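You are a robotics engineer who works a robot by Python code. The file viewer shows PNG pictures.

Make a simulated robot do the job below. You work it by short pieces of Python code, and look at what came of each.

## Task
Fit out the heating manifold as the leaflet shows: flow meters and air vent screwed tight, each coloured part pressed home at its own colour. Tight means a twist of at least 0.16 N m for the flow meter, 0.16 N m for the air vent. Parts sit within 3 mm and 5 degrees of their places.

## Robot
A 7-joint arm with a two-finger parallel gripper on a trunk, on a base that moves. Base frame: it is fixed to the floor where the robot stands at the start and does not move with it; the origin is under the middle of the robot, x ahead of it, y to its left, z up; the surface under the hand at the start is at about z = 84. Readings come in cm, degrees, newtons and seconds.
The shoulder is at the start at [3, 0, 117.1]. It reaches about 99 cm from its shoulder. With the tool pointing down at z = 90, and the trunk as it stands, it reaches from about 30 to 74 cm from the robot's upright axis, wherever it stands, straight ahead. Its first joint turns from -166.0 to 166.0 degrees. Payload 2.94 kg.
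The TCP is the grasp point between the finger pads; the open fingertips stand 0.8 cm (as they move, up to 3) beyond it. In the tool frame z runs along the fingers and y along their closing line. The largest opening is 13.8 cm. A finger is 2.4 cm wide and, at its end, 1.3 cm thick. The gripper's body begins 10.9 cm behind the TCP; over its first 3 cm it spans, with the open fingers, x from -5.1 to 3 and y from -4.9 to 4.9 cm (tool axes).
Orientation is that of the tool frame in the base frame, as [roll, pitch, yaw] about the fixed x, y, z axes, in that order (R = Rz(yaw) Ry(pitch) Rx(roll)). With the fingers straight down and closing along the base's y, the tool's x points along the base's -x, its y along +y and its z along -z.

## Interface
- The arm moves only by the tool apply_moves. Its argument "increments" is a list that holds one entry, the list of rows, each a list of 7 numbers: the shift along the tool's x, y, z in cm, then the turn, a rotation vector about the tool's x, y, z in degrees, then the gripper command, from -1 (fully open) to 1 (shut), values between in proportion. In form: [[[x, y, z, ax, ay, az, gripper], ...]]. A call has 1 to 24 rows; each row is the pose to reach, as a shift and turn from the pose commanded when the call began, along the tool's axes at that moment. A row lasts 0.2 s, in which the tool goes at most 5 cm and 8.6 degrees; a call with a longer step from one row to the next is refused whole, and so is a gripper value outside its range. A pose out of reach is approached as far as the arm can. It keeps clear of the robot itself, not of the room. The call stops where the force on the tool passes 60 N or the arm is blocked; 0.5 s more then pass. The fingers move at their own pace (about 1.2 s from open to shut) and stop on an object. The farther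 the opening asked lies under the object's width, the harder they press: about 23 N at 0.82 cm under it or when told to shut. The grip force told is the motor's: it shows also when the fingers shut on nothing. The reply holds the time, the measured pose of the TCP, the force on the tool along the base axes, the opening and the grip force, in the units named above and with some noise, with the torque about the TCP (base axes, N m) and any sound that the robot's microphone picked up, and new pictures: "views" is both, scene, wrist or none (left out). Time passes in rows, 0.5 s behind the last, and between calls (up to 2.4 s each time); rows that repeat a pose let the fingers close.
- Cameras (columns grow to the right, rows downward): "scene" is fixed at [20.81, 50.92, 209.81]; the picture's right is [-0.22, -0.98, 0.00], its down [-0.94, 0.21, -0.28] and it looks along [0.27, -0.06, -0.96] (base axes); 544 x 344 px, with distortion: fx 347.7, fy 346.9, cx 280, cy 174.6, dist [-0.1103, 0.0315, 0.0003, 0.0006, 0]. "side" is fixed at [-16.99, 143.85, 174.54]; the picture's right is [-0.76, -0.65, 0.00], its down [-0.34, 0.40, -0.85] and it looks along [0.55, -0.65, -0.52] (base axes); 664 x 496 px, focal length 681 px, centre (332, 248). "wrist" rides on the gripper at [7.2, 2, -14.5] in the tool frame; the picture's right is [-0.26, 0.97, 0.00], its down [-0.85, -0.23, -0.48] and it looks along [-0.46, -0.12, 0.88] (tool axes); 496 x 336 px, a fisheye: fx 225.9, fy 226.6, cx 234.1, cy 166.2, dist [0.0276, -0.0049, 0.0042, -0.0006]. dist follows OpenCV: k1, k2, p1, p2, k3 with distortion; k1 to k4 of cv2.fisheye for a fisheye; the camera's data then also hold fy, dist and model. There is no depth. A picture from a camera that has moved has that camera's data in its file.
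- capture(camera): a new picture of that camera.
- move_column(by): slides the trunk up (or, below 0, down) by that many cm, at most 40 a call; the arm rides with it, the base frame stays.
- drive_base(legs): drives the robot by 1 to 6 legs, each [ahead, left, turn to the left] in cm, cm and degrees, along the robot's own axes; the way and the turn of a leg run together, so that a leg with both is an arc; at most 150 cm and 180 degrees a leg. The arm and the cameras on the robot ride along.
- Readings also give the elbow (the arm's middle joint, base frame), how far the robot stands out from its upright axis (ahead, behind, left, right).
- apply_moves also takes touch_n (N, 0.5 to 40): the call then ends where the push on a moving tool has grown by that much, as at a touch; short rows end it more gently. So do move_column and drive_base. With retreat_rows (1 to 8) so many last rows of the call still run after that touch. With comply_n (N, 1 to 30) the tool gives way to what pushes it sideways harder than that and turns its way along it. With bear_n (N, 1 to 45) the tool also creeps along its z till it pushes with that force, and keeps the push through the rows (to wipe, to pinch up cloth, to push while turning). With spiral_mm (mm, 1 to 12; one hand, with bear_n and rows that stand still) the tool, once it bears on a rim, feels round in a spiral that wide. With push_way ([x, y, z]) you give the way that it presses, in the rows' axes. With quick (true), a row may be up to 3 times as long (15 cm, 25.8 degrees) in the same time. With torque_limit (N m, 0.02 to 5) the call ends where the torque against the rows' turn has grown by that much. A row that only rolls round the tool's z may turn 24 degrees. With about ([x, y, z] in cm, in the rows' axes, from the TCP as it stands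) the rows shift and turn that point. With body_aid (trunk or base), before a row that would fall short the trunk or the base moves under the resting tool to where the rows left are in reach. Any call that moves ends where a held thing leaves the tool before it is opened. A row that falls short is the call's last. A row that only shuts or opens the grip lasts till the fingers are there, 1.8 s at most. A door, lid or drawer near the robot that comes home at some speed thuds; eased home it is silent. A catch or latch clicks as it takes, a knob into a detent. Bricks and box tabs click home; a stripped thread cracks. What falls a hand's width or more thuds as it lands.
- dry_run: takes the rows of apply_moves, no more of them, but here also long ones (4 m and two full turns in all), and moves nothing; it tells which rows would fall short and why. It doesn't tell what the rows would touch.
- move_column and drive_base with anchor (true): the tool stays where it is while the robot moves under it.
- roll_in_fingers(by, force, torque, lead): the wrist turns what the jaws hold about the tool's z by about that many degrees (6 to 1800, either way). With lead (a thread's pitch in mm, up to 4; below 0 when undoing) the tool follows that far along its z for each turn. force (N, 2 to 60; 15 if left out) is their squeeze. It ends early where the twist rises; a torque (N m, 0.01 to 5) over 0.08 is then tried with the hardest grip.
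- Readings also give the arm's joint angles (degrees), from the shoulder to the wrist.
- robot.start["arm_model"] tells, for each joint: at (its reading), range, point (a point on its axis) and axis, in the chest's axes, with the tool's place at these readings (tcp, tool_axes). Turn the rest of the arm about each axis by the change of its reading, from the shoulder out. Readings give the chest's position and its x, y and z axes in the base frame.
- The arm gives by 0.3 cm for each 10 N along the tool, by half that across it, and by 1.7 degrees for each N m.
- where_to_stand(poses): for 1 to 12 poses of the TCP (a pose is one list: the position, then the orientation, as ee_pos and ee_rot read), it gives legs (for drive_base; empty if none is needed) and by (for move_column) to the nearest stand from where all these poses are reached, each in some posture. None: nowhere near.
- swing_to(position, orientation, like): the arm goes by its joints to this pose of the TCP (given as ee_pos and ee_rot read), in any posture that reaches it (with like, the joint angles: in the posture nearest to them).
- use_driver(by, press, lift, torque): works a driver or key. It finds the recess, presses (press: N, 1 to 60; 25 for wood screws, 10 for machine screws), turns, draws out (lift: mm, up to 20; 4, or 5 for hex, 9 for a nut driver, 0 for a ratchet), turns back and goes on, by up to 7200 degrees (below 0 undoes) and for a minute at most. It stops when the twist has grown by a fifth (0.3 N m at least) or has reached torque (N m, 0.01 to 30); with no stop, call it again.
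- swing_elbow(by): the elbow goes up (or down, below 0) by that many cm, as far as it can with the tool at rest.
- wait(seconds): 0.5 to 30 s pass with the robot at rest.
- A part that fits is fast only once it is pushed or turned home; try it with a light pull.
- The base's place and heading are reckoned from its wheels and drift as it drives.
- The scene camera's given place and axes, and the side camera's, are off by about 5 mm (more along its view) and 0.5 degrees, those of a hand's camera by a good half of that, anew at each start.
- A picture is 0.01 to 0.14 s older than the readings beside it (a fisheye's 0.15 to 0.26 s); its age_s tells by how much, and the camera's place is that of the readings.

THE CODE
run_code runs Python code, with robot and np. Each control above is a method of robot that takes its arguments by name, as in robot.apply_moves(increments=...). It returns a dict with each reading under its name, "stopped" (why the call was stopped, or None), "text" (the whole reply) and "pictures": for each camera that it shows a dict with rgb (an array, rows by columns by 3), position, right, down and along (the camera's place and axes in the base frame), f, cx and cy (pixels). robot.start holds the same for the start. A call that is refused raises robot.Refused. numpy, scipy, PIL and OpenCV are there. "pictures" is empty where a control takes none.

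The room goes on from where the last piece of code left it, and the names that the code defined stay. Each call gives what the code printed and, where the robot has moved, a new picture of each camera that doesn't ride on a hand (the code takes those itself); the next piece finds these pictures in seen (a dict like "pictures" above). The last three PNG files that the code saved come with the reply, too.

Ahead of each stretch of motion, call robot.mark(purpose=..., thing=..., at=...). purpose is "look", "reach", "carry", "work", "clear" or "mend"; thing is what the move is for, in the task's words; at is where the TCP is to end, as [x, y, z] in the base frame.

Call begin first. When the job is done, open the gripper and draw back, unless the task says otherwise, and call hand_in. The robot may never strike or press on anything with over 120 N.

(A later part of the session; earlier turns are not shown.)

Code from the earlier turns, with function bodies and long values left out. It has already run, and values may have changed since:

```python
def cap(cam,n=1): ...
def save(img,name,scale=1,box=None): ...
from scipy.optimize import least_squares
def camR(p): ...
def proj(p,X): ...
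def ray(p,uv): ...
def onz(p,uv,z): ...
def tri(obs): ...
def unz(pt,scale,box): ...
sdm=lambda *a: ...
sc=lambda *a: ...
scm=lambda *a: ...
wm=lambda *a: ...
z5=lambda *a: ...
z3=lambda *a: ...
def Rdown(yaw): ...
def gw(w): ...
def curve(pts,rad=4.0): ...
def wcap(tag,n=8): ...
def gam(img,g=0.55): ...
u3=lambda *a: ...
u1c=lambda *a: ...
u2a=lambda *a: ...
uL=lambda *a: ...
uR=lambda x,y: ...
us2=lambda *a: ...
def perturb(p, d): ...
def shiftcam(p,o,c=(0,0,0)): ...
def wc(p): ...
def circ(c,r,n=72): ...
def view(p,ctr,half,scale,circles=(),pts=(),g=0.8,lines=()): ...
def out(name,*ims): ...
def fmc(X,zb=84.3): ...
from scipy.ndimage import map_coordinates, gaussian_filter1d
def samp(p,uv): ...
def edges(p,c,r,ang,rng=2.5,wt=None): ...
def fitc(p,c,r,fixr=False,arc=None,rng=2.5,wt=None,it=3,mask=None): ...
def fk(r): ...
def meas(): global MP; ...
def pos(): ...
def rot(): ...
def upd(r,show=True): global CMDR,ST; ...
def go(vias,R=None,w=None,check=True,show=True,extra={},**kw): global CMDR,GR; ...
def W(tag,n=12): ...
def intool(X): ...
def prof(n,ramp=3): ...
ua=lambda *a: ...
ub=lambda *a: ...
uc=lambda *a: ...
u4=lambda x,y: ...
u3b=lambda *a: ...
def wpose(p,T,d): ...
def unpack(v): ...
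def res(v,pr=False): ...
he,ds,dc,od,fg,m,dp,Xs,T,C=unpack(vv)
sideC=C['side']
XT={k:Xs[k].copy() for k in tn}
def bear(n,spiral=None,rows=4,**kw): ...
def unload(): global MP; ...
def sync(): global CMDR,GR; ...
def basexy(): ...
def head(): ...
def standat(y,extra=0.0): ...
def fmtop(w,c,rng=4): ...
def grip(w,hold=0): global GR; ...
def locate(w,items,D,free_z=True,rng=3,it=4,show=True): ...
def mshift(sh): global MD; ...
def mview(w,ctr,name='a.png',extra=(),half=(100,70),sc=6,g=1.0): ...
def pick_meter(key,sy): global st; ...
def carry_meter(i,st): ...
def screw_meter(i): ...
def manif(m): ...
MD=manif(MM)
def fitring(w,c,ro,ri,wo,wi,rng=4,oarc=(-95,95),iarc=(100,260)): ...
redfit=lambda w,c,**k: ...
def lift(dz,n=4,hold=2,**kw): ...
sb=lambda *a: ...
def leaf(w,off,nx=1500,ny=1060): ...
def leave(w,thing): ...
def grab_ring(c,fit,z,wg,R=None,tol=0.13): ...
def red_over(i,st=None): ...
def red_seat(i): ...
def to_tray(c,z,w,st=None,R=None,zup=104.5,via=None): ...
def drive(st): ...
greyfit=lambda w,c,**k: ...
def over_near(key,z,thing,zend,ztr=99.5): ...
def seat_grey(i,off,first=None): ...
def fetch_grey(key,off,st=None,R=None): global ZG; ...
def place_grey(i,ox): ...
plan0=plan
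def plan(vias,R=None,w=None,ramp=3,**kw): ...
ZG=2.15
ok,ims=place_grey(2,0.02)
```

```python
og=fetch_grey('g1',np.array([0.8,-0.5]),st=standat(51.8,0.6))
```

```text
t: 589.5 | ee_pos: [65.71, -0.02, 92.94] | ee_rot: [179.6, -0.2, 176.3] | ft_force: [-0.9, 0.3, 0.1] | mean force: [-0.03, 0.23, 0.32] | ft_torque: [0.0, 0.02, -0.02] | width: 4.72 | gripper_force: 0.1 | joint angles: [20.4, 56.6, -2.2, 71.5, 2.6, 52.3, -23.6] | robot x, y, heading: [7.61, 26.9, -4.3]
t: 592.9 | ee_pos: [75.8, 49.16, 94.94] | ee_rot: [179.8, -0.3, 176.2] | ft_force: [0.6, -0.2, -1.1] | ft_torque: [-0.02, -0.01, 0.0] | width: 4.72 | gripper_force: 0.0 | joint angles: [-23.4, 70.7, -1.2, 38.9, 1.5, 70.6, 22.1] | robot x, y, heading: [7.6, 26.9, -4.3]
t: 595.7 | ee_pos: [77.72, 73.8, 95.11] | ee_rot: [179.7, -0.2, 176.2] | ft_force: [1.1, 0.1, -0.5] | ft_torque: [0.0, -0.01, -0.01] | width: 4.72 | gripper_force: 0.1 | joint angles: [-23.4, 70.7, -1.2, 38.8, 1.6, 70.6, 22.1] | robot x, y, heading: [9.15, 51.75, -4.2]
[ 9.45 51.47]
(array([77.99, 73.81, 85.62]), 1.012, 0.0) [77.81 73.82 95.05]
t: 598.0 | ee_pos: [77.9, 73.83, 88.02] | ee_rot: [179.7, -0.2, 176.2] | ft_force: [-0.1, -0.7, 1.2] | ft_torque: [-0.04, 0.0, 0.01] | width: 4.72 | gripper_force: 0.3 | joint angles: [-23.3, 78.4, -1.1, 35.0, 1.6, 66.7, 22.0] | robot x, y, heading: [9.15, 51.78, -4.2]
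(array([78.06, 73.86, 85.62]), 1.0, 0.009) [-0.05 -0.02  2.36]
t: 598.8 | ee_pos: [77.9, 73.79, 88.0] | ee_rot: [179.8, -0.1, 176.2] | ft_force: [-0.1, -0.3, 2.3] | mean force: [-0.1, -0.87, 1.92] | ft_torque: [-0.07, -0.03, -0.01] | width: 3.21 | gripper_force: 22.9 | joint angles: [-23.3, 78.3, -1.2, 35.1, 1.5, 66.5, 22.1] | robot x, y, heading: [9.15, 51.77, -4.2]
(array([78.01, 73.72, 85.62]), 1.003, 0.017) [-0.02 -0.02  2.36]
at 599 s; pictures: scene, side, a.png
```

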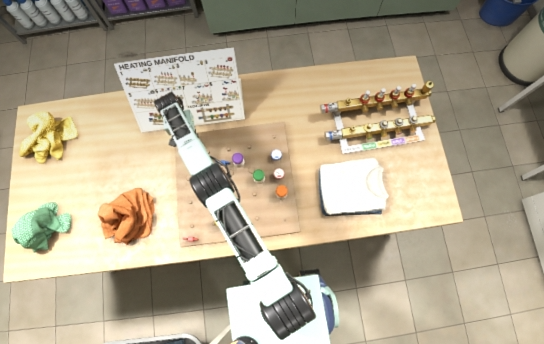

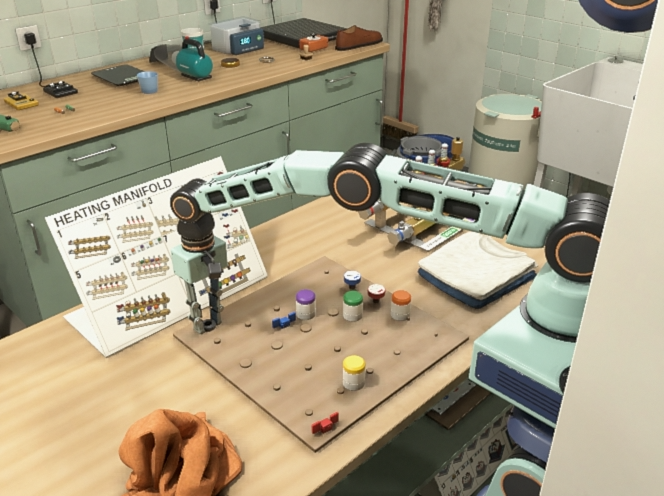

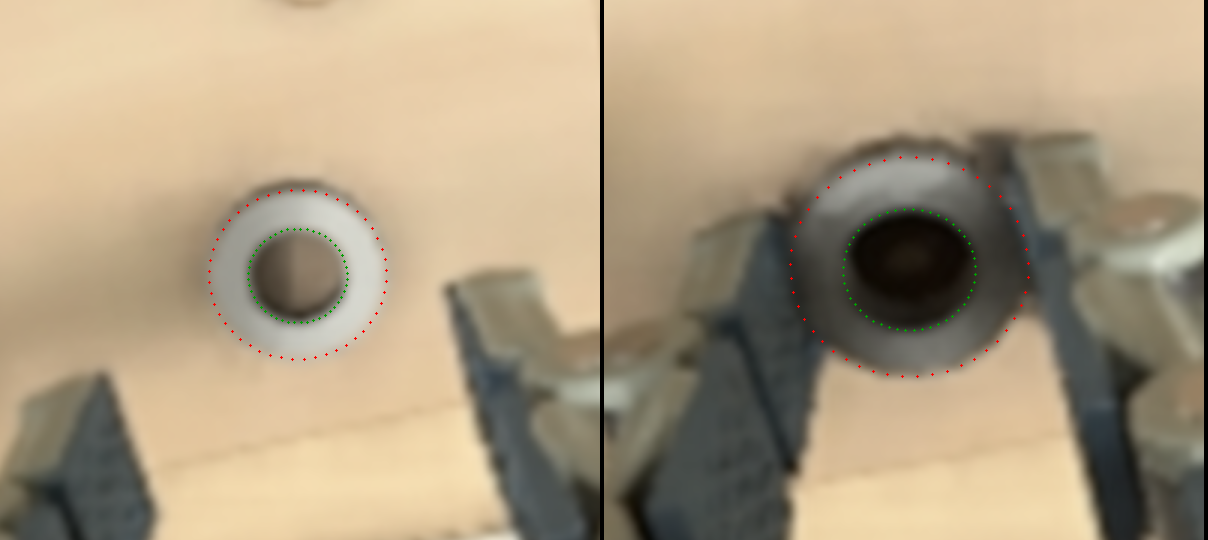

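```python
CMDR=rot()
tg=MD['sB1']; st=standat(28,0.6); d=np.r_[st-basexy(),0]; p=pos(); h=np.array([tg[0],tg[1],99.3])-d
robot.mark(purpose='carry',thing='grey ring',at=[tg[0],tg[1],93.0])
go([[p[0],p[1],96],[p[0]-3,p[1]-12,99.3],h],R=Rdown(-4),rad=5)
drive(st); print(basexy())
w=W('grey over B1'); sh=locate(w,[('fB1',1.75,(100,260)),('wB',.31,None),('wR',.31,None),('fB2',1.75,(100,260))],MD,rng=5); print(pos(),MD['sB1']+sh)
mview(w,MD['fB1']+[0,0,0],extra=[(MD['sB1']+sh,.7),(MD['sB2']+sh,.7),(MD['fB1']+sh,1.75),(MD['wB']+sh,.31)],half=(90,60),sc=7)
```

```text
t: 602.3 | ee_pos: [68.12, 29.52, 99.22] | ee_rot: [180.0, -0.1, 175.8] | ft_force: [0.1, -0.3, -0.6] | ft_torque: [-0.03, 0.0, 0.0] | width: 3.21 | gripper_force: 22.6 | joint angles: [16.2, 48.1, -1.8, 76.6, 1.6, 55.4, -18.2] | robot x, y, heading: [9.15, 51.78, -4.2]
t: 604.8 | ee_pos: [65.94, 6.3, 99.18] | ee_rot: [179.9, -0.1, 175.7] | ft_force: [-0.1, -0.7, -0.5] | ft_torque: [-0.04, 0.01, -0.03] | width: 3.21 | gripper_force: 22.3 | joint angles: [16.2, 48.1, -1.8, 76.6, 1.6, 55.4, -18.2] | robot x, y, heading: [7.61, 28.37, -4.4]
[ 7.44 28.35]
shift [-0.48  0.02  0.64] dr -0.032 n 138 med 0.054
[65.95  6.23 99.22] [65.74  5.95 92.68]
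at 605 s; pictures: scene, side, a.png
```

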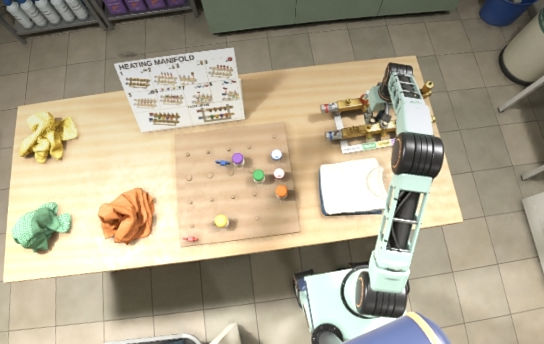

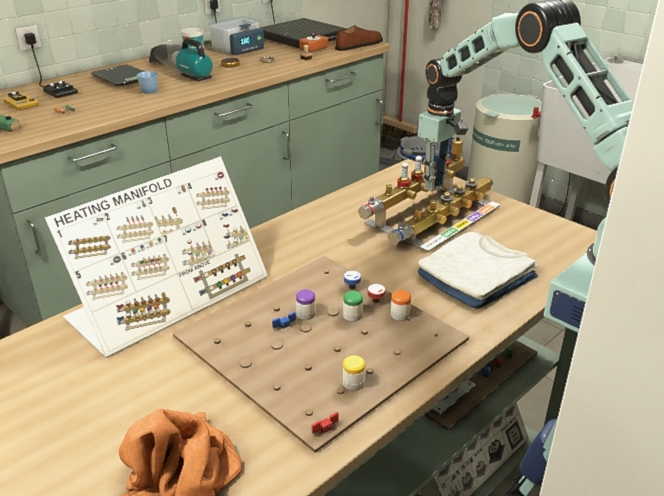

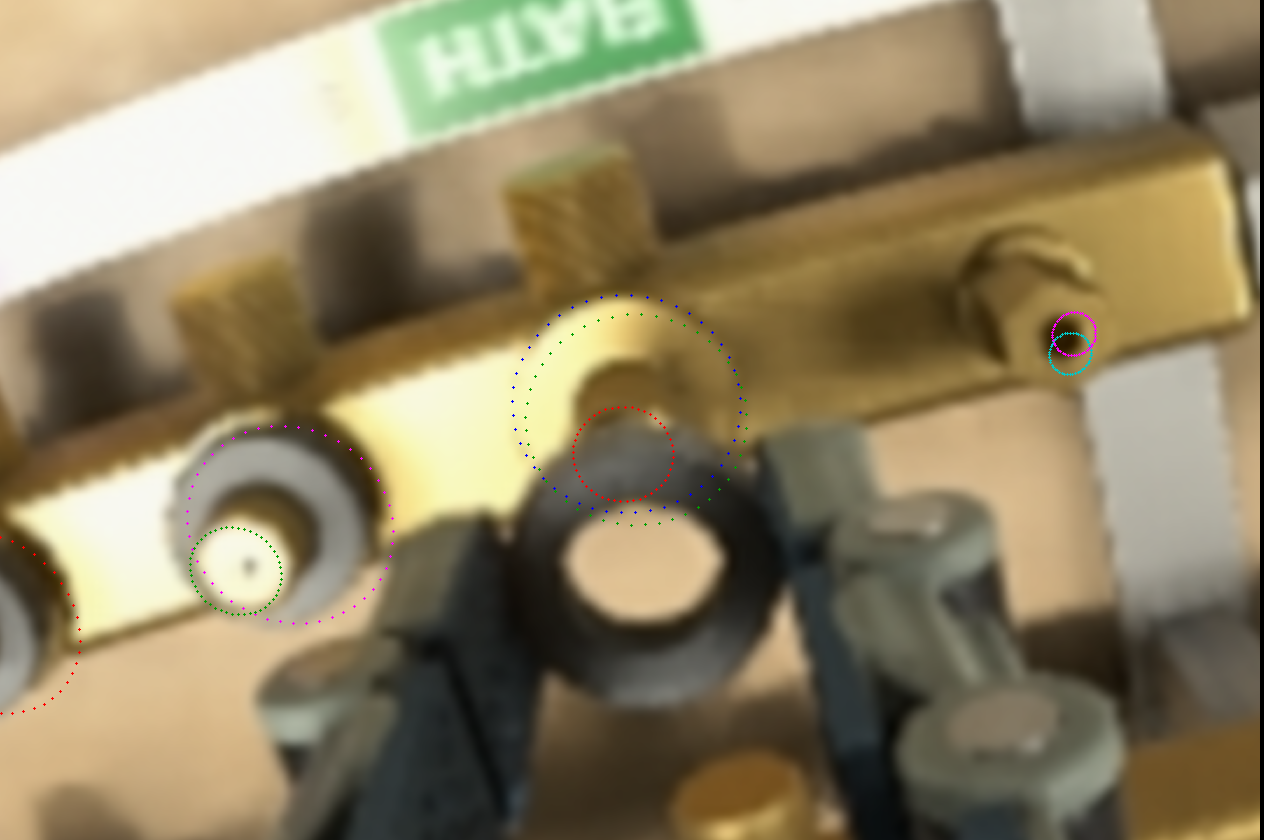

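```python
from scipy.ndimage import gaussian_filter
def spot(w,X,rad=5,sig=1.0,wt=(1,1,-0.3)):
    q=proj(w,X)[0]; I=w['f32']@np.array(wt,float); D=gaussian_filter(I,sig)-gaussian_filter(I,sig*1.8)
    s=np.arange(-rad,rad+.01,0.1); U,V=np.meshgrid(q[0]+s,q[1]+s); Z=map_coordinates(D,[V,U],order=3); Z[np.hypot(U-q[0],V-q[1])>rad]=1e9
    k=np.unravel_index(Z.argmin(),Z.shape); return np.array([U[k],V[k]])
def pnp(w,obs,zs=0.15):
    f=lambda s: np.r_[((proj(w,[X+s for X,_ in obs])-[q for _,q in obs])/0.35).ravel(),s[2]/zs]
    s=least_squares(f,np.zeros(3),loss='soft_l1'); print('pnp',s.x,'res px',(s.fun[:-1]*.35).round(1)); return s.x
def marks(w,pins=(),wells=('wB',),s0=np.zeros(3),rad=4):
    obs=[(MD[k],spot(w,MD[k]+s0,rad=rad,sig=0.9)) for k in pins]+[(MD[k],spot(w,MD[k]+s0,rad=rad+1,sig=2.0,wt=(1,1,1))) for k in wells]
    return pnp(w,obs)
sh=marks(w,('sB2','sB3'),('wB',),s0=np.array([-.2,-.1,0]),rad=2.5); print(fitc(w,MD['fB1']+sh,1.75,arc=(110,250),fixr=True,rng=2),MD['fB1']+sh)
mshift(sh); tg=MD['sB1']
go([[*tg[:2],98],[*tg[:2],96.1]],R=Rdown(-4),step=0.9,rad=0.7,nmin=5)
w=W('grey above'); sh=marks(w,('sB2',),('wB',),rad=2.5); fl=fitc(w,MD['fB1']+sh,1.75,arc=(120,240),fixr=True,rng=2); print(fl,MD['fB1']+sh,pos()); mshift(sh)
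im=view(w,MD['fB1'],(80,45),6,[(MD['fB1'],1.75),(MD['sB1'],.72),(pos()-[0,0,ZG],1.61),(MD['sB2'],.2),(MD['wB'],.31)],g=.7)
if np.hypot(*(fl[0]-MD['fB1'])[:2])<0.2:
    tg=(MD['fB1']+fl[0])/2
    r=go([[*tg[:2],95.8],[*tg[:2],92.5]],R=Rdown(-4),step=0.45,rad=0.2,extra=dict(touch_n=7)); print(pos())
w=W('grey on'); out('a.png',im,view(w,MD['fB1'],(50,45),6,[(MD['fB1'],1.75),(MD['sB1'],.72),(pos()-[0,0,ZG],1.61)],g=.7))
def actc(X): return [(X,1.8),([*X[:2],89.55],2.08),([*X[:2],84.85],2.05)]
out('b.png',*[view(sideC,XT[k]-[0,0,2.5],(18,22),14,actc(XT[k])) for k in('yellow','orange','green')])
```

```text
pnp [-0.28 -0.05 -0.01] res px [-0.3  0.1  0.4  0.2  0.  -0.4]
(array([65.93,  5.85, 89.75]), 1.75, 0.012) [65.94  5.88 89.75]
t: 606.8 | ee_pos: [65.97, 6.01, 96.16] | ee_rot: [180.0, -0.1, 175.7] | ft_force: [-0.2, -0.6, 0.2] | ft_torque: [-0.01, -0.04, 0.0] | width: 3.21 | gripper_force: 23.0 | joint angles: [16.5, 51.1, -1.7, 76.7, 1.6, 52.3, -18.5] | robot x, y, heading: [7.61, 28.41, -4.4]
pnp [ 0.03  0.19 -0.09] res px [-0.   0.1  0.  -0.1]
(array([65.96,  6.03, 89.67]), 1.75, 0.019) [65.97  6.07 89.67] [65.97  6.02 96.15]
t: 609.5 | ee_pos: [66.02, 6.05, 92.92] | ee_rot: [180.0, -0.1, 175.7] | ft_force: [-0.1, -0.4, 0.6] | ft_torque: [0.01, -0.03, 0.0] | width: 3.21 | gripper_force: 22.5 | joint angles: [16.5, 54.0, -1.6, 76.7, 1.7, 49.3, -18.5] | robot x, y, heading: [7.61, 28.41, -4.4] | stopped in row 11: the force on the tool changed by as much as was asked; the commanded pose now lies on the row's line, as far along as the tool got
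[65.98  5.98 92.95]
at 610 s; pictures: scene, side, a.png, b.png
```

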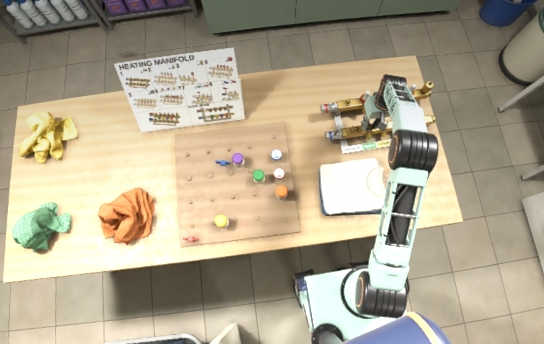

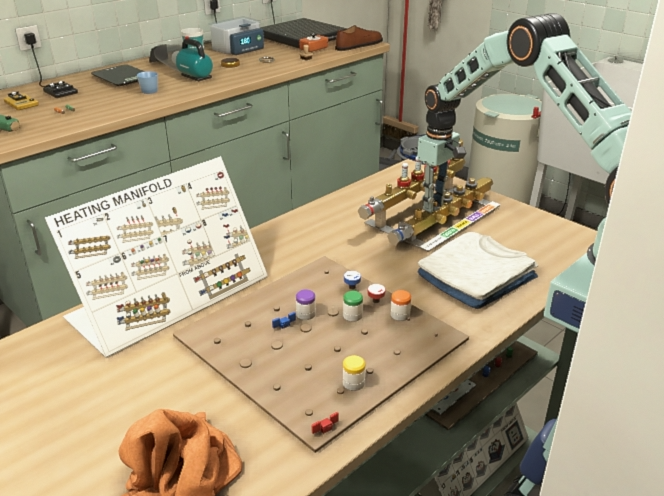

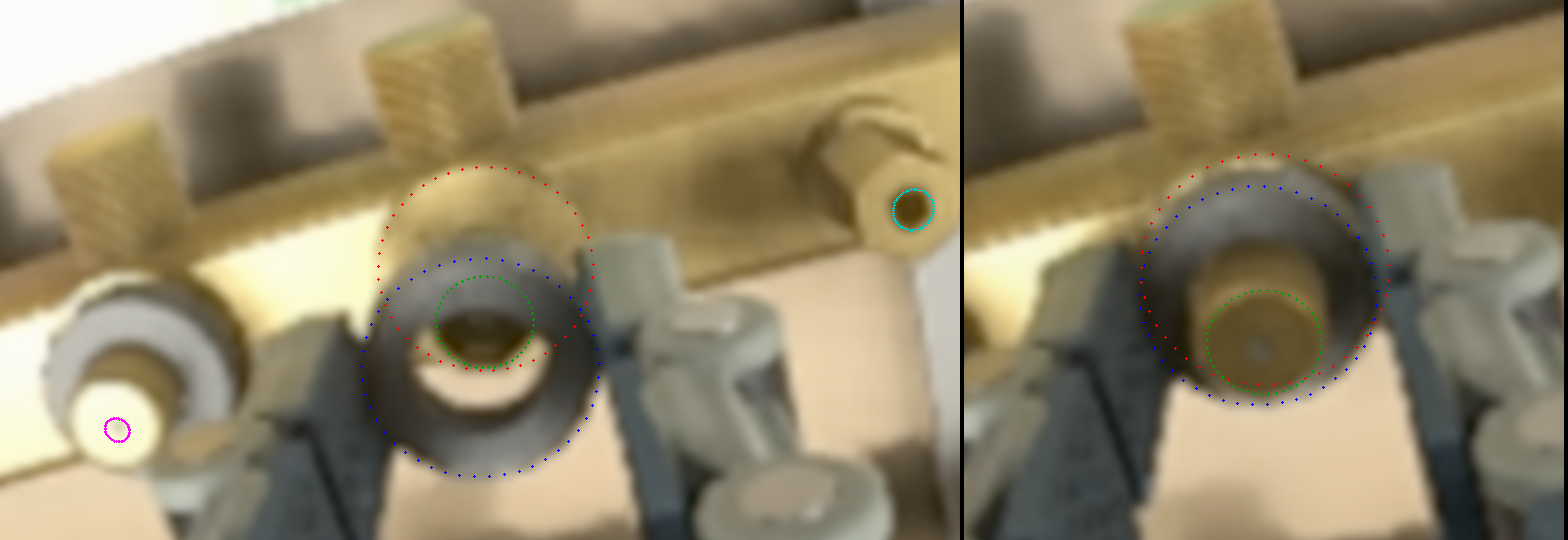

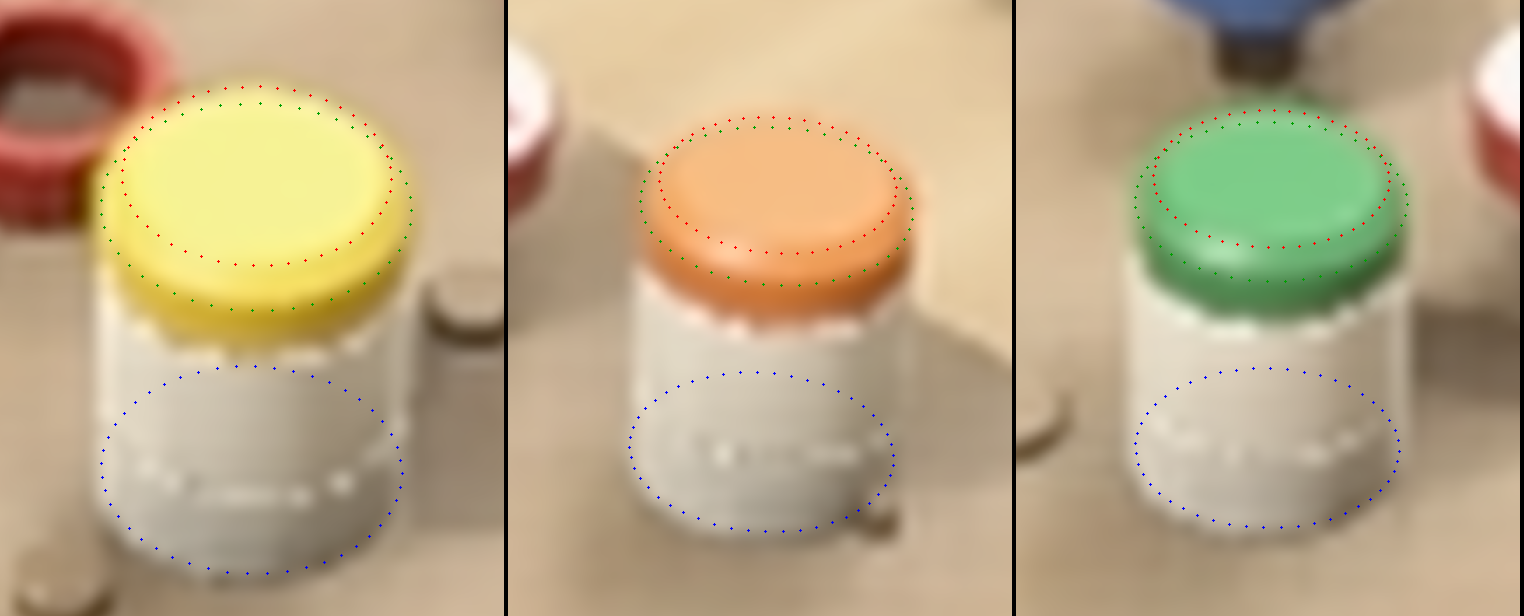

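```python
COL=dict(orange=[-1,0,1.3],purple=[0,1,-1],yellow=[-0.5,-0.5,1],green=[1,-1,0])
def actfit(w,c,k,rng=6,arc=(-85,85),z=None):
    return fitc(w,[c[0],c[1],89.6 if z is None else z],2.08,arc=arc,rng=rng,wt=COL[k])
leave(4.7,'grey ring'); unload(); OFF=np.array([0.5,-0.15,0]); c=XT['orange']+OFF; p=pos()
robot.mark(purpose='reach',thing='orange actuator',at=[c[0],c[1],89.3])
to_tray(c,96.0,5.9,R=Rdown(-50),zup=98.5,via=[p[0]-4,p[1]+12,99.5])
w=W('hover orange'); f=actfit(w,c,'orange'); print(f,pos())
out('a.png',view(w,c,(70,55),7,[f[:2],([*f[0][:2],84.85],2.15),([*f[0][:2],90.0],1.75)]))
```

```text
t: 610.1 | ee_pos: [66.09, 5.99, 92.92] | ee_rot: [180.0, -0.1, 175.7] | ft_force: [-0.9, 0.1, -0.2] | mean force: [0.58, -0.22, 0.46] | ft_torque: [0.0, 0.04, 0.01] | width: 4.66 | gripper_force: 0.0 | joint angles: [16.6, 53.9, -1.6, 76.9, 1.7, 49.2, -18.5] | robot x, y, heading: [7.61, 28.41, -4.4]
t: 613.2 | ee_pos: [49.38, 44.2, 96.01] | ee_rot: [-179.8, 0.0, 129.7] | ft_force: [-0.3, 0.1, -0.6] | ft_torque: [0.02, 0.0, 0.01] | width: 5.89 | gripper_force: 0.1 | joint angles: [-35.4, 30.7, -10.3, 118.4, 9.7, 31.9, 64.4] | robot x, y, heading: [7.61, 28.41, -4.4]
(array([49.15, 43.85, 89.6 ]), 2.075, 0.001) [49.32 44.22 95.99]
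at 613 s; pictures: scene, side, a.png
```

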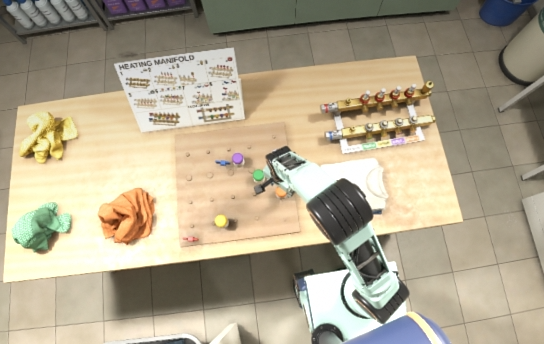

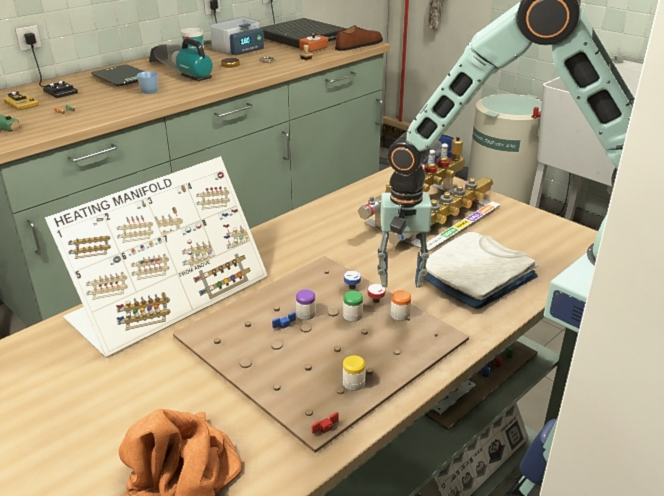

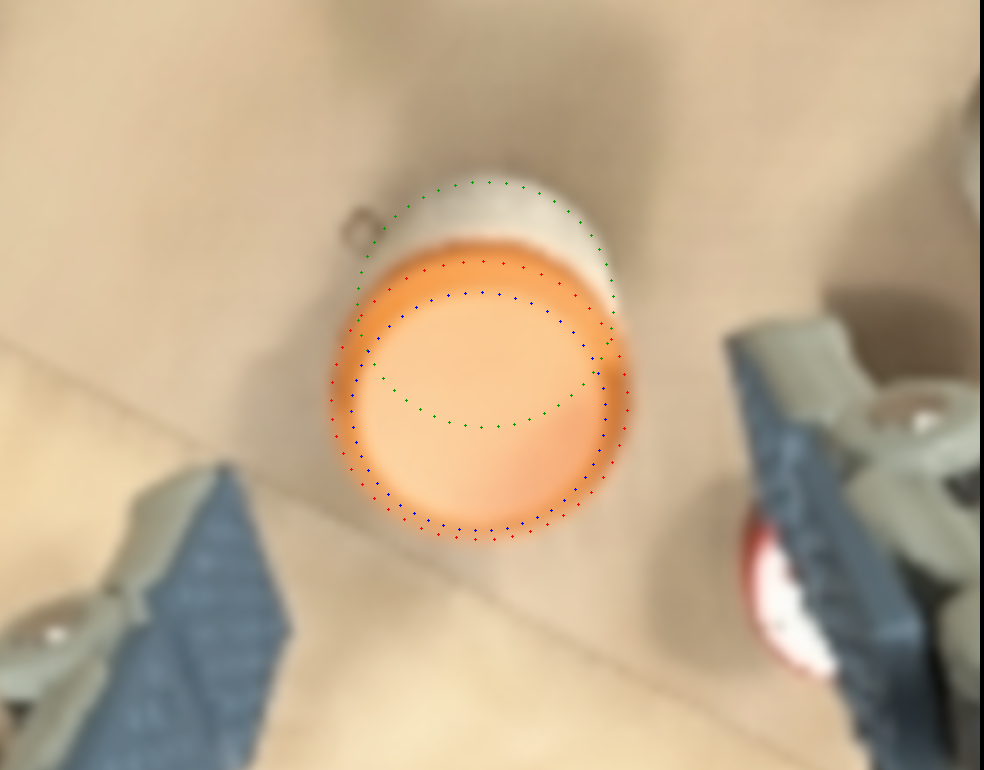

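```python
def grab_act(c,k,R):
    go([[c[0],c[1],94],[c[0],c[1],89.3]],R=R,step=1.7,rad=1.2)
    w=W('at act'); f=actfit(w,c,k); o=intool(f[0]); print(f,o)
    if abs(o[0])>0.15 or abs(o[1])>0.25: go([[f[0][0],f[0][1],89.3]],R=R,nmin=1,ghold=3.2)
    else: grip(3.2)
    w=W('grip act')
    for z in(89.4,89.6,89.8):
        f=actfit(w,pos(),k,z=z,arc=(-70,70)); print(z,f[1:],intool(f[0]))
    return view(w,pos(),(60,60),6,[([*pos()[:2],89.6],2.08),([*pos()[:2],84.85],2.2),([*pos()[:2],90.0],1.75)])
im=grab_act(f[0],'orange',Rdown(-50)); out('a.png',im)
```

```text
t: 615.0 | ee_pos: [49.17, 43.97, 89.48] | ee_rot: [-179.8, 0.0, 129.7] | ft_force: [0.6, -1.1, -0.3] | ft_torque: [-0.02, 0.01, 0.02] | width: 5.89 | gripper_force: 0.1 | joint angles: [-32.6, 39.6, -7.5, 118.3, 12.1, 23.0, 61.8] | robot x, y, heading: [7.61, 28.41, -4.4]
(array([49.2 , 43.87, 89.6 ]), 2.092, 0.008) [-0.15  0.02 -0.16]
t: 615.8 | ee_pos: [49.19, 43.99, 89.49] | ee_rot: [-179.9, 0.0, 129.7] | ft_force: [0.7, 0.0, 0.1] | mean force: [0.14, -0.11, -0.08] | ft_torque: [-0.01, 0.02, -0.01] | width: 4.15 | gripper_force: 20.3 | joint angles: [-32.7, 39.6, -7.5, 118.3, 12.1, 23.0, 61.8] | robot x, y, heading: [7.61, 28.41, -4.4]
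89.4 (2.099, 0.009) [-0.32 -0.11  0.05]
89.6 (2.072, 0.008) [-0.22 -0.08 -0.15]
89.8 (2.04, 0.009) [-0.12 -0.05 -0.35]
at 616 s; pictures: scene, side, a.png
```

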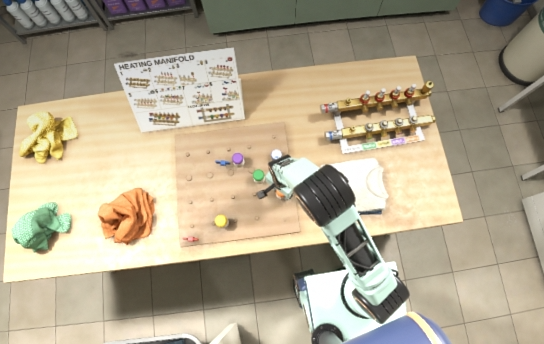

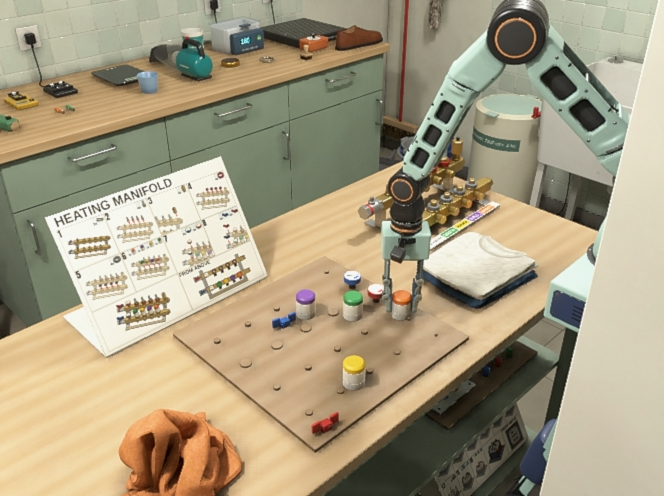

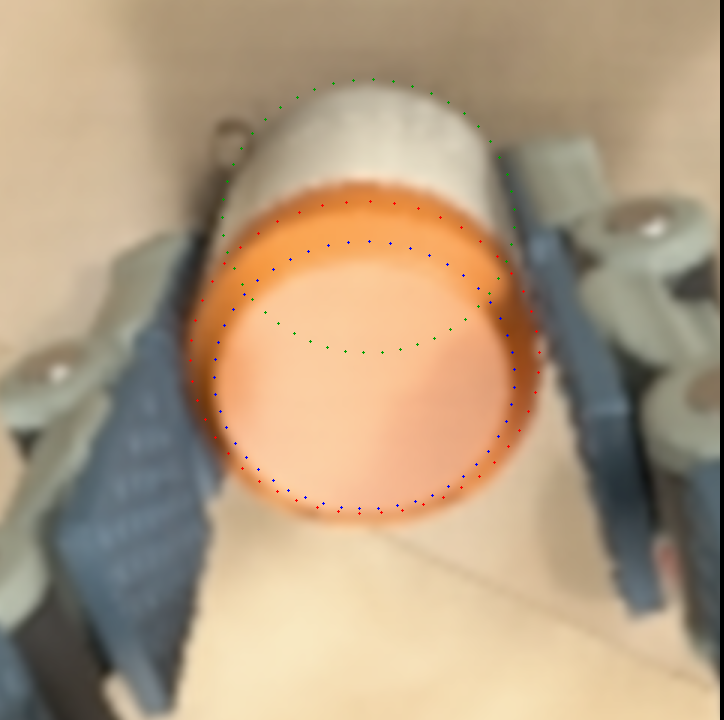

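```python
RA=Rdown(-93)
def act_over(i,k,ox):
    o=RA.apply([ox,0,0]); tg=MD[f'sB{i}']-o; p=pos()
    robot.mark(purpose='carry',thing=k+' actuator',at=[tg[0],tg[1],95.2])
    go([[p[0],p[1],98.5],[p[0]+(tg[0]-p[0])*.3,p[1]-12,102],[tg[0],tg[1],102],[tg[0],tg[1],97.7]],R=RA,rad=3,step=4.9,ramp=4,rspan=(0.08,0.85))
    w=W('act above'); pins=[f'sB{j}' for j in range(max(1,i-2),i)]; wells=('wB',) if i<=2 else ()
    sh=marks(w,pins,wells,rad=3.5); print(pos(),MD[f'sB{i}']+sh-o)
    f=actfit(w,pos(),k,z=pos()[2]+0.25,arc=(-70,70)); print(f[1:],intool(f[0]))
    im=view(w,MD[f'fB{i}']+[0,3,0],(80,85),6,[(MD[f'fB{j}']+sh,1.75) for j in range(1,5)]+[(MD[f'sB{j}']+sh,.2) for j in range(1,5)]+[(MD['wB']+sh,.31),f[:2]],g=.9)
    return sh,im
sh,im=act_over(4,'orange',-0.12); out('a.png',im)
```

```text
t: 619.9 | ee_pos: [65.05, -11.93, 97.54] | ee_rot: [179.8, 0.0, 86.9] | ft_force: [0.5, -0.3, -1.7] | ft_torque: [0.04, 0.02, 0.0] | width: 4.15 | gripper_force: 20.0 | joint angles: [23.5, 65.9, -22.0, 47.3, 21.4, 69.7, 48.3] | robot x, y, heading: [7.61, 28.41, -4.4]
pnp [-0.1  -0.02 -0.22] res px [-0.5 -0.1  0.5  0.1]
[ 64.99 -11.87  97.49] [ 65.05 -11.8   91.82]
(2.123, 0.009) [-0.07 -0.01 -0.25]
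at 620 s; pictures: scene, side, a.png
```

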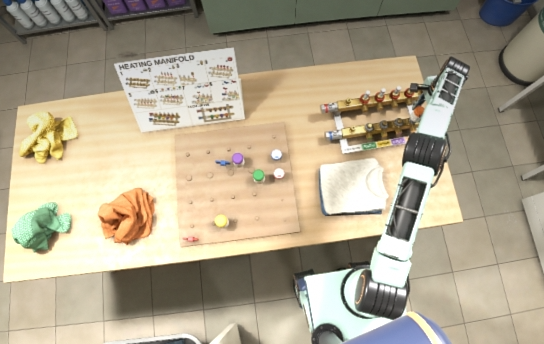

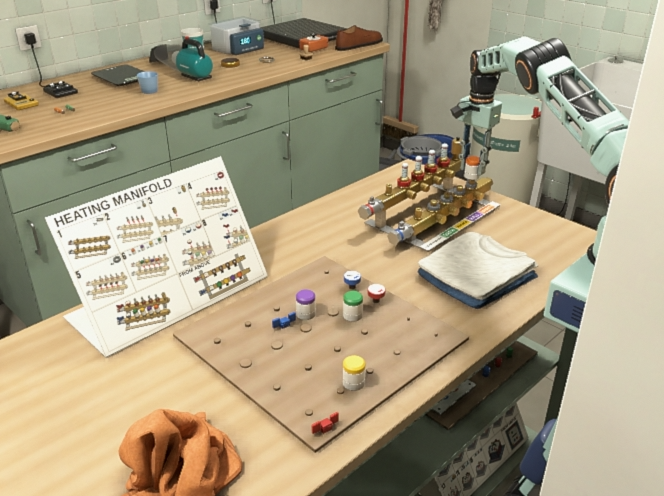

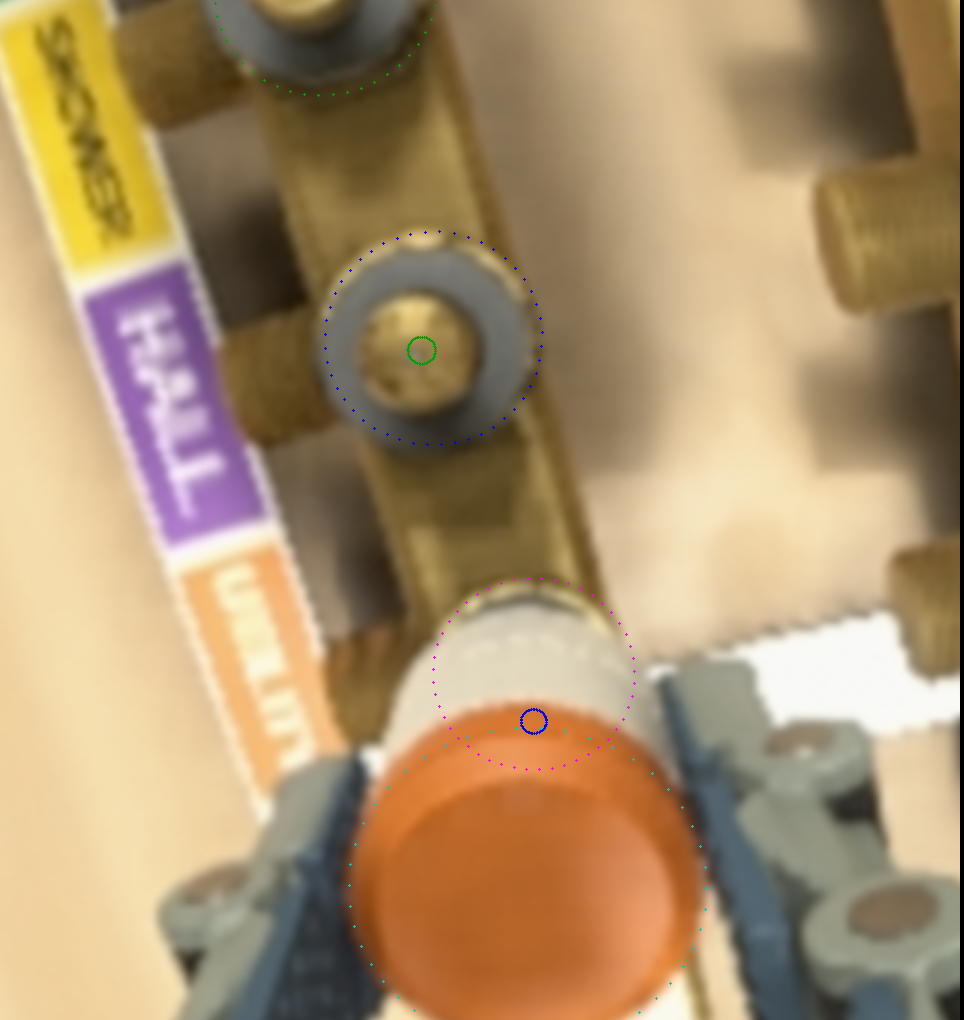

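```python
mshift(sh); tg=np.array([65.02,-11.81])
r=go([[*tg,97.2],[*tg,94.6]],R=RA,step=0.4,rad=0.15,extra=dict(touch_n=5)); print(pos())
w=W('act on'); sd=perturb(cap('side',12),ds)
out('a.png',view(w,MD['fB4'],(55,55),6,[(MD['fB4'],1.75)],g=.8),view(sd,MD['fB4']+[-0.4,0,3],(24,26),13))
```

```text
t: 621.7 | ee_pos: [65.03, -11.95, 95.94] | ee_rot: [179.8, 0.1, 86.9] | ft_force: [0.0, -0.8, -1.5] | ft_torque: [-0.01, 0.01, 0.01] | width: 4.15 | gripper_force: 19.9 | joint angles: [23.6, 67.0, -21.8, 47.6, 21.5, 68.3, 48.1] | robot x, y, heading: [7.61, 28.41, -4.4] | stopped in row 7: the force on the tool changed by as much as was asked; the commanded pose now lies on the row's line, as far along as the tool got
[ 65.02 -11.87  96.  ]
at 622 s; pictures: scene, side, a.png
```

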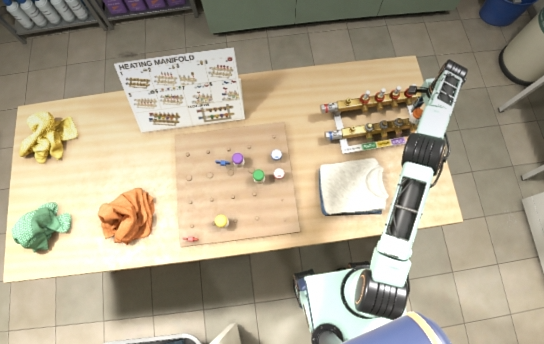

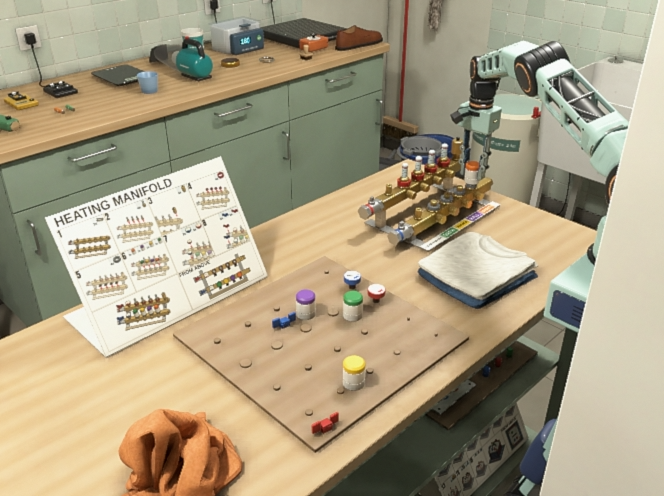

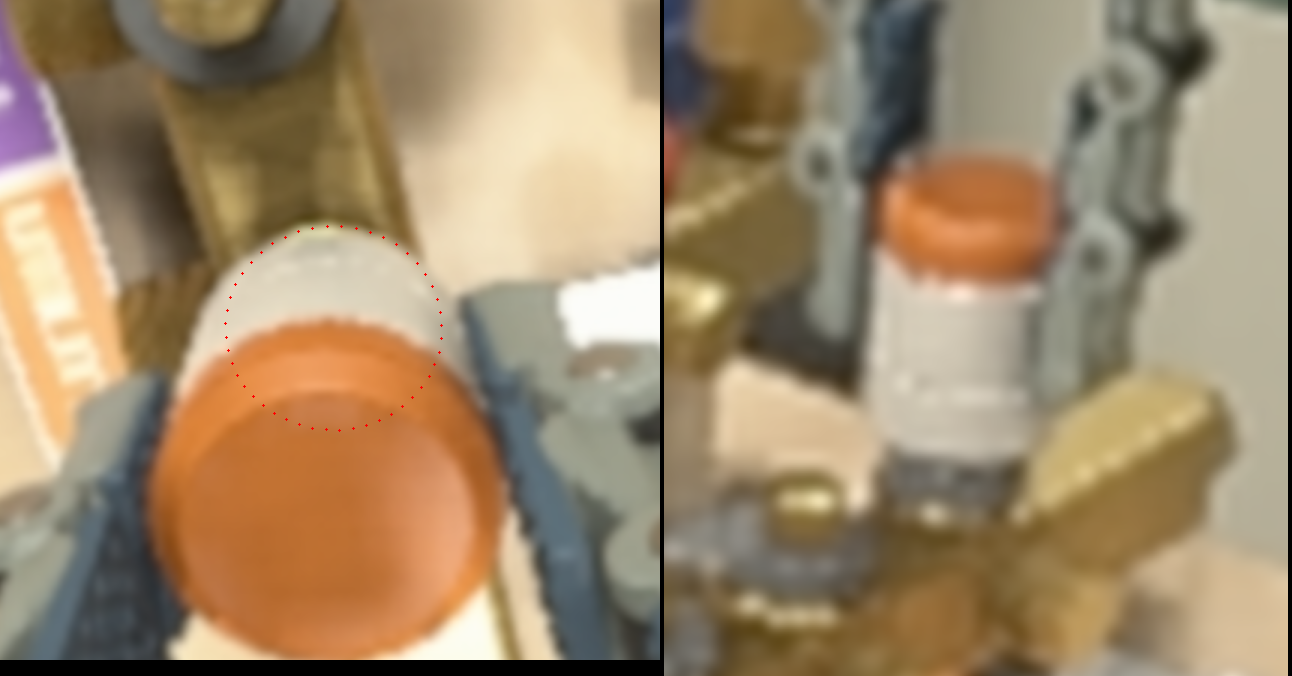

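```python
robot.mark(purpose='work',thing='orange actuator',at=[*tg,95.0])
r=bear(20,rows=8); print(pos())
w=W('act on'); sd=perturb(cap('side',12),ds)
f=actfit(w,pos(),'orange',z=pos()[2]+0.25,arc=(-70,70)); print(f[1:],intool(f[0]))
out('a.png',view(w,MD['fB4'],(55,65),6,[(MD['fB4'],1.75)],g=.8),view(sd,MD['fB4']+[-0.4,0,3],(24,26),13))
```

```text
t: 623.5 | ee_pos: [64.97, -11.99, 95.34] | ee_rot: [179.6, 0.3, 87.1] | ft_force: [-2.3, 0.3, 18.8] | mean force: [-1.87, -0.65, 12.37] | ft_torque: [0.04, 0.15, -0.01] | width: 4.15 | gripper_force: 19.4 | joint angles: [23.7, 67.9, -21.6, 47.2, 21.5, 67.7, 48.2] | robot x, y, heading: [7.61, 28.41, -4.4] | heard: snap
[ 65.   -11.88  95.36]
(2.109, 0.013) [-0.07 -0.02 -0.25]
at 624 s; pictures: scene, side, a.png
```

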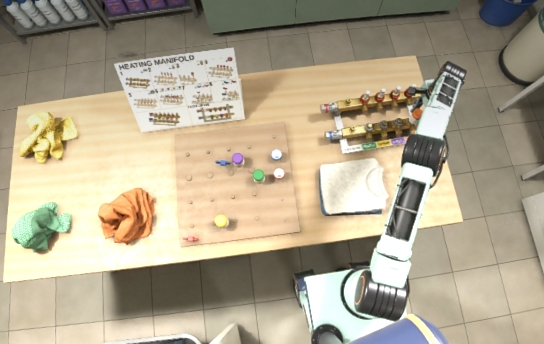

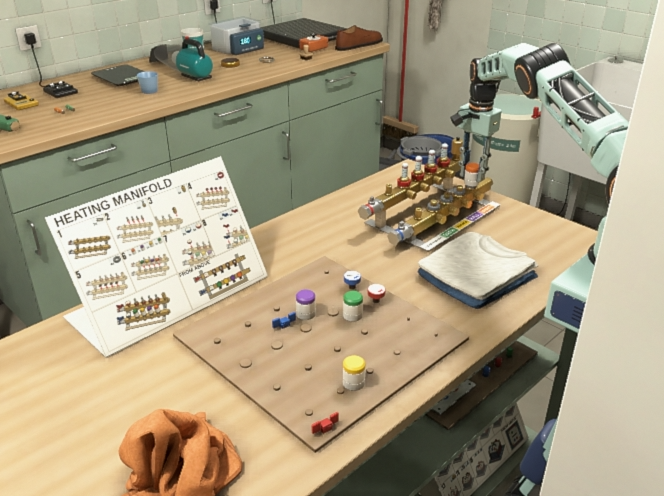

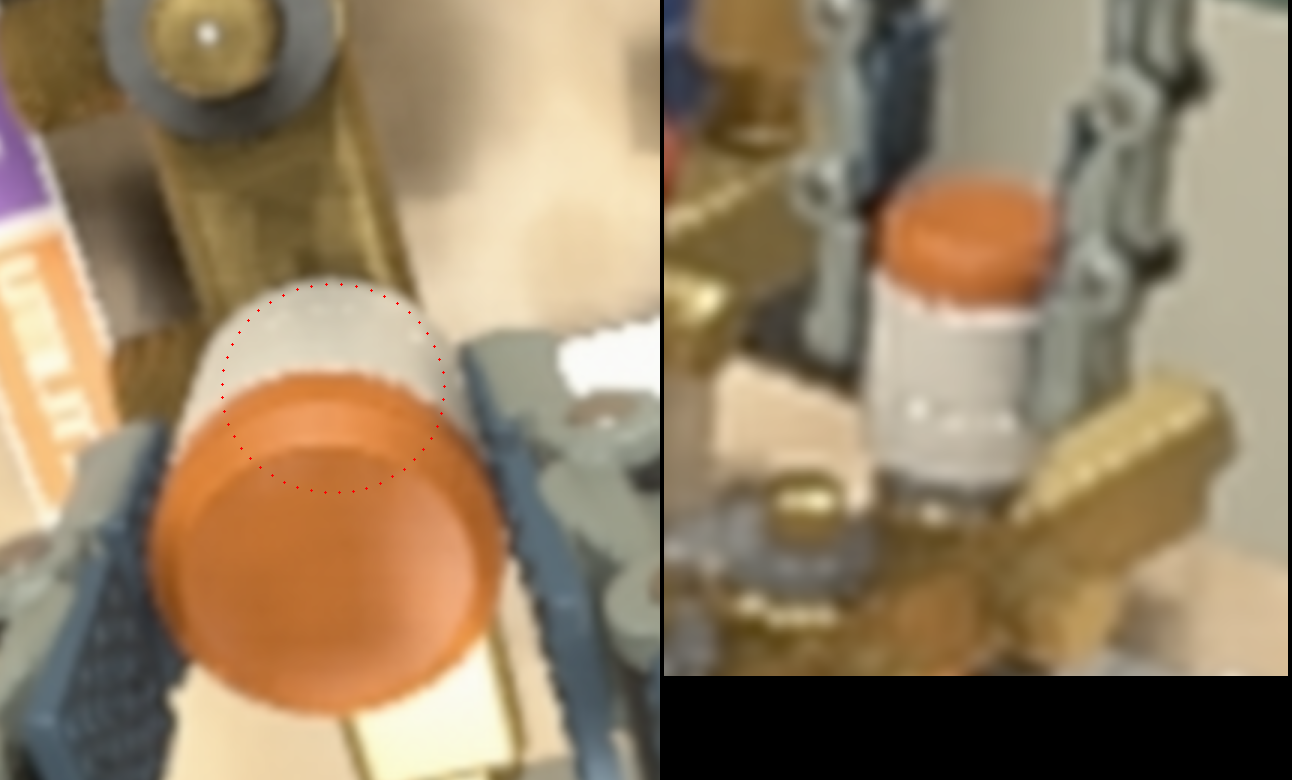

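```python
r=lift(1.5,n=4); print(pos())
```

```text
t: 624.8 | ee_pos: [64.99, -12.01, 95.34] | ee_rot: [180.0, 0.2, 86.9] | ft_force: [0.2, -3.1, -5.4] | mean force: [0.62, -2.96, -5.81] | ft_torque: [-0.05, 0.0, 0.0] | width: 4.15 | gripper_force: 19.6 | joint angles: [23.6, 67.4, -21.6, 47.8, 21.4, 67.8, 48.2] | robot x, y, heading: [7.61, 28.41, -4.4]
[ 64.98 -11.97  95.4 ]
at 625 s; pictures: scene, side
```

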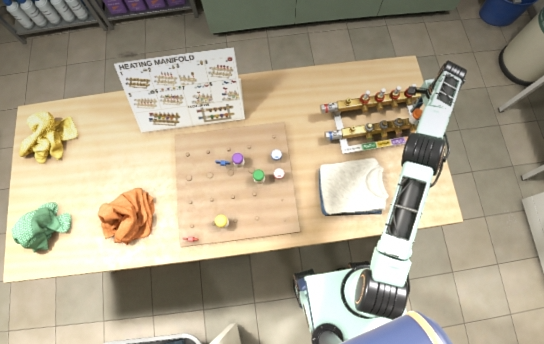

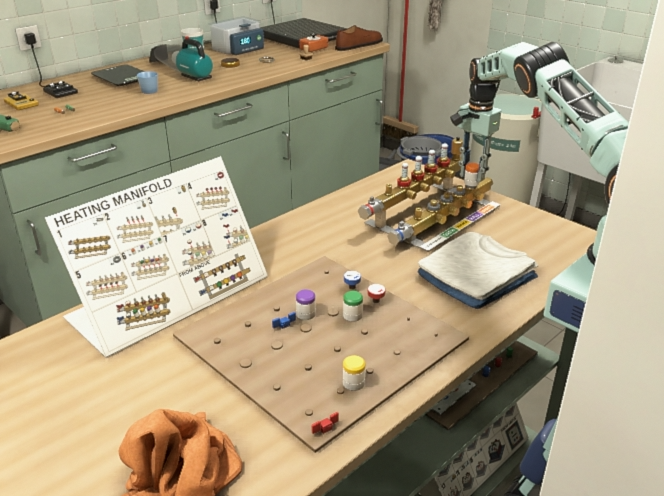

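```python
def fetch_act(k,prev,off):
    leave(5.9,prev); c=XT[k]+off; p=pos()
    robot.mark(purpose='reach',thing=k+' actuator',at=[c[0],c[1],89.3])
    to_tray(c,96.0,5.9,R=RA,zup=101.5,via=[p[0]-3,p[1]+14,102])
    w=W('hover '+k); f=actfit(w,c,k,rng=7); print(f,pos())
    im=view(w,c,(70,60),6,[f[:2],([*f[0][:2],84.85],2.15),([*f[0][:2],90.0],1.75)])
    if abs(f[1]-2.08)>0.07 or f[2]>0.02: out('a.png',im); return False
    out('a.png',im,grab_act(f[0],k,RA)); return True
print(fetch_act('purple','orange actuator',np.array([0.5,-0.3,0])))
```

```text
t: 626.0 | ee_pos: [65.08, -11.84, 95.64] | ee_rot: [180.0, 0.2, 86.9] | ft_force: [0.2, -0.1, -0.3] | mean force: [-0.04, -0.41, -0.6] | ft_torque: [0.04, 0.03, 0.01] | width: 5.85 | gripper_force: 0.0 | joint angles: [23.7, 67.4, -21.6, 47.6, 21.5, 67.9, 48.1] | robot x, y, heading: [7.61, 28.41, -4.4]
t: 630.1 | ee_pos: [65.09, 57.08, 96.19] | ee_rot: [180.0, 0.2, 86.9] | ft_force: [-0.4, 0.3, -0.1] | ft_torque: [-0.01, -0.03, -0.02] | width: 5.85 | gripper_force: 0.1 | joint angles: [-43.0, 55.6, -19.4, 70.4, 19.0, 57.1, 110.0] | robot x, y, heading: [7.61, 28.41, -4.4]
(array([64.79, 57.02, 89.6 ]), 2.108, 0.009) [65.02 57.14 96.22]
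t: 632.0 | ee_pos: [65.03, 57.1, 89.18] | ee_rot: [180.0, 0.2, 86.9] | ft_force: [0.1, 0.2, -1.0] | ft_torque: [-0.02, -0.02, 0.01] | width: 5.85 | gripper_force: 0.1 | joint angles: [-42.2, 62.0, -17.9, 70.2, 20.4, 50.8, 109.2] | robot x, y, heading: [7.61, 28.41, -4.4]
(array([65.02, 57.04, 89.6 ]), 2.101, 0.007) [-0.1   0.02 -0.43]
t: 632.8 | ee_pos: [65.03, 57.1, 89.17] | ee_rot: [180.0, 0.1, 86.9] | ft_force: [0.4, 0.7, 1.2] | mean force: [0.19, 0.08, -0.19] | ft_torque: [0.02, -0.02, 0.01] | width: 4.14 | gripper_force: 21.8 | joint angles: [-42.2, 62.0, -17.9, 70.2, 20.4, 50.8, 109.2] | robot x, y, heading: [7.61, 28.41, -4.4]
89.4 (2.136, 0.008) [-0.24 -0.05 -0.24]
89.6 (2.107, 0.007) [-0.14 -0.02 -0.44]
89.8 (2.076, 0.008) [-0.04  0.01 -0.64]
True
at 633 s; pictures: scene, side, a.png
```

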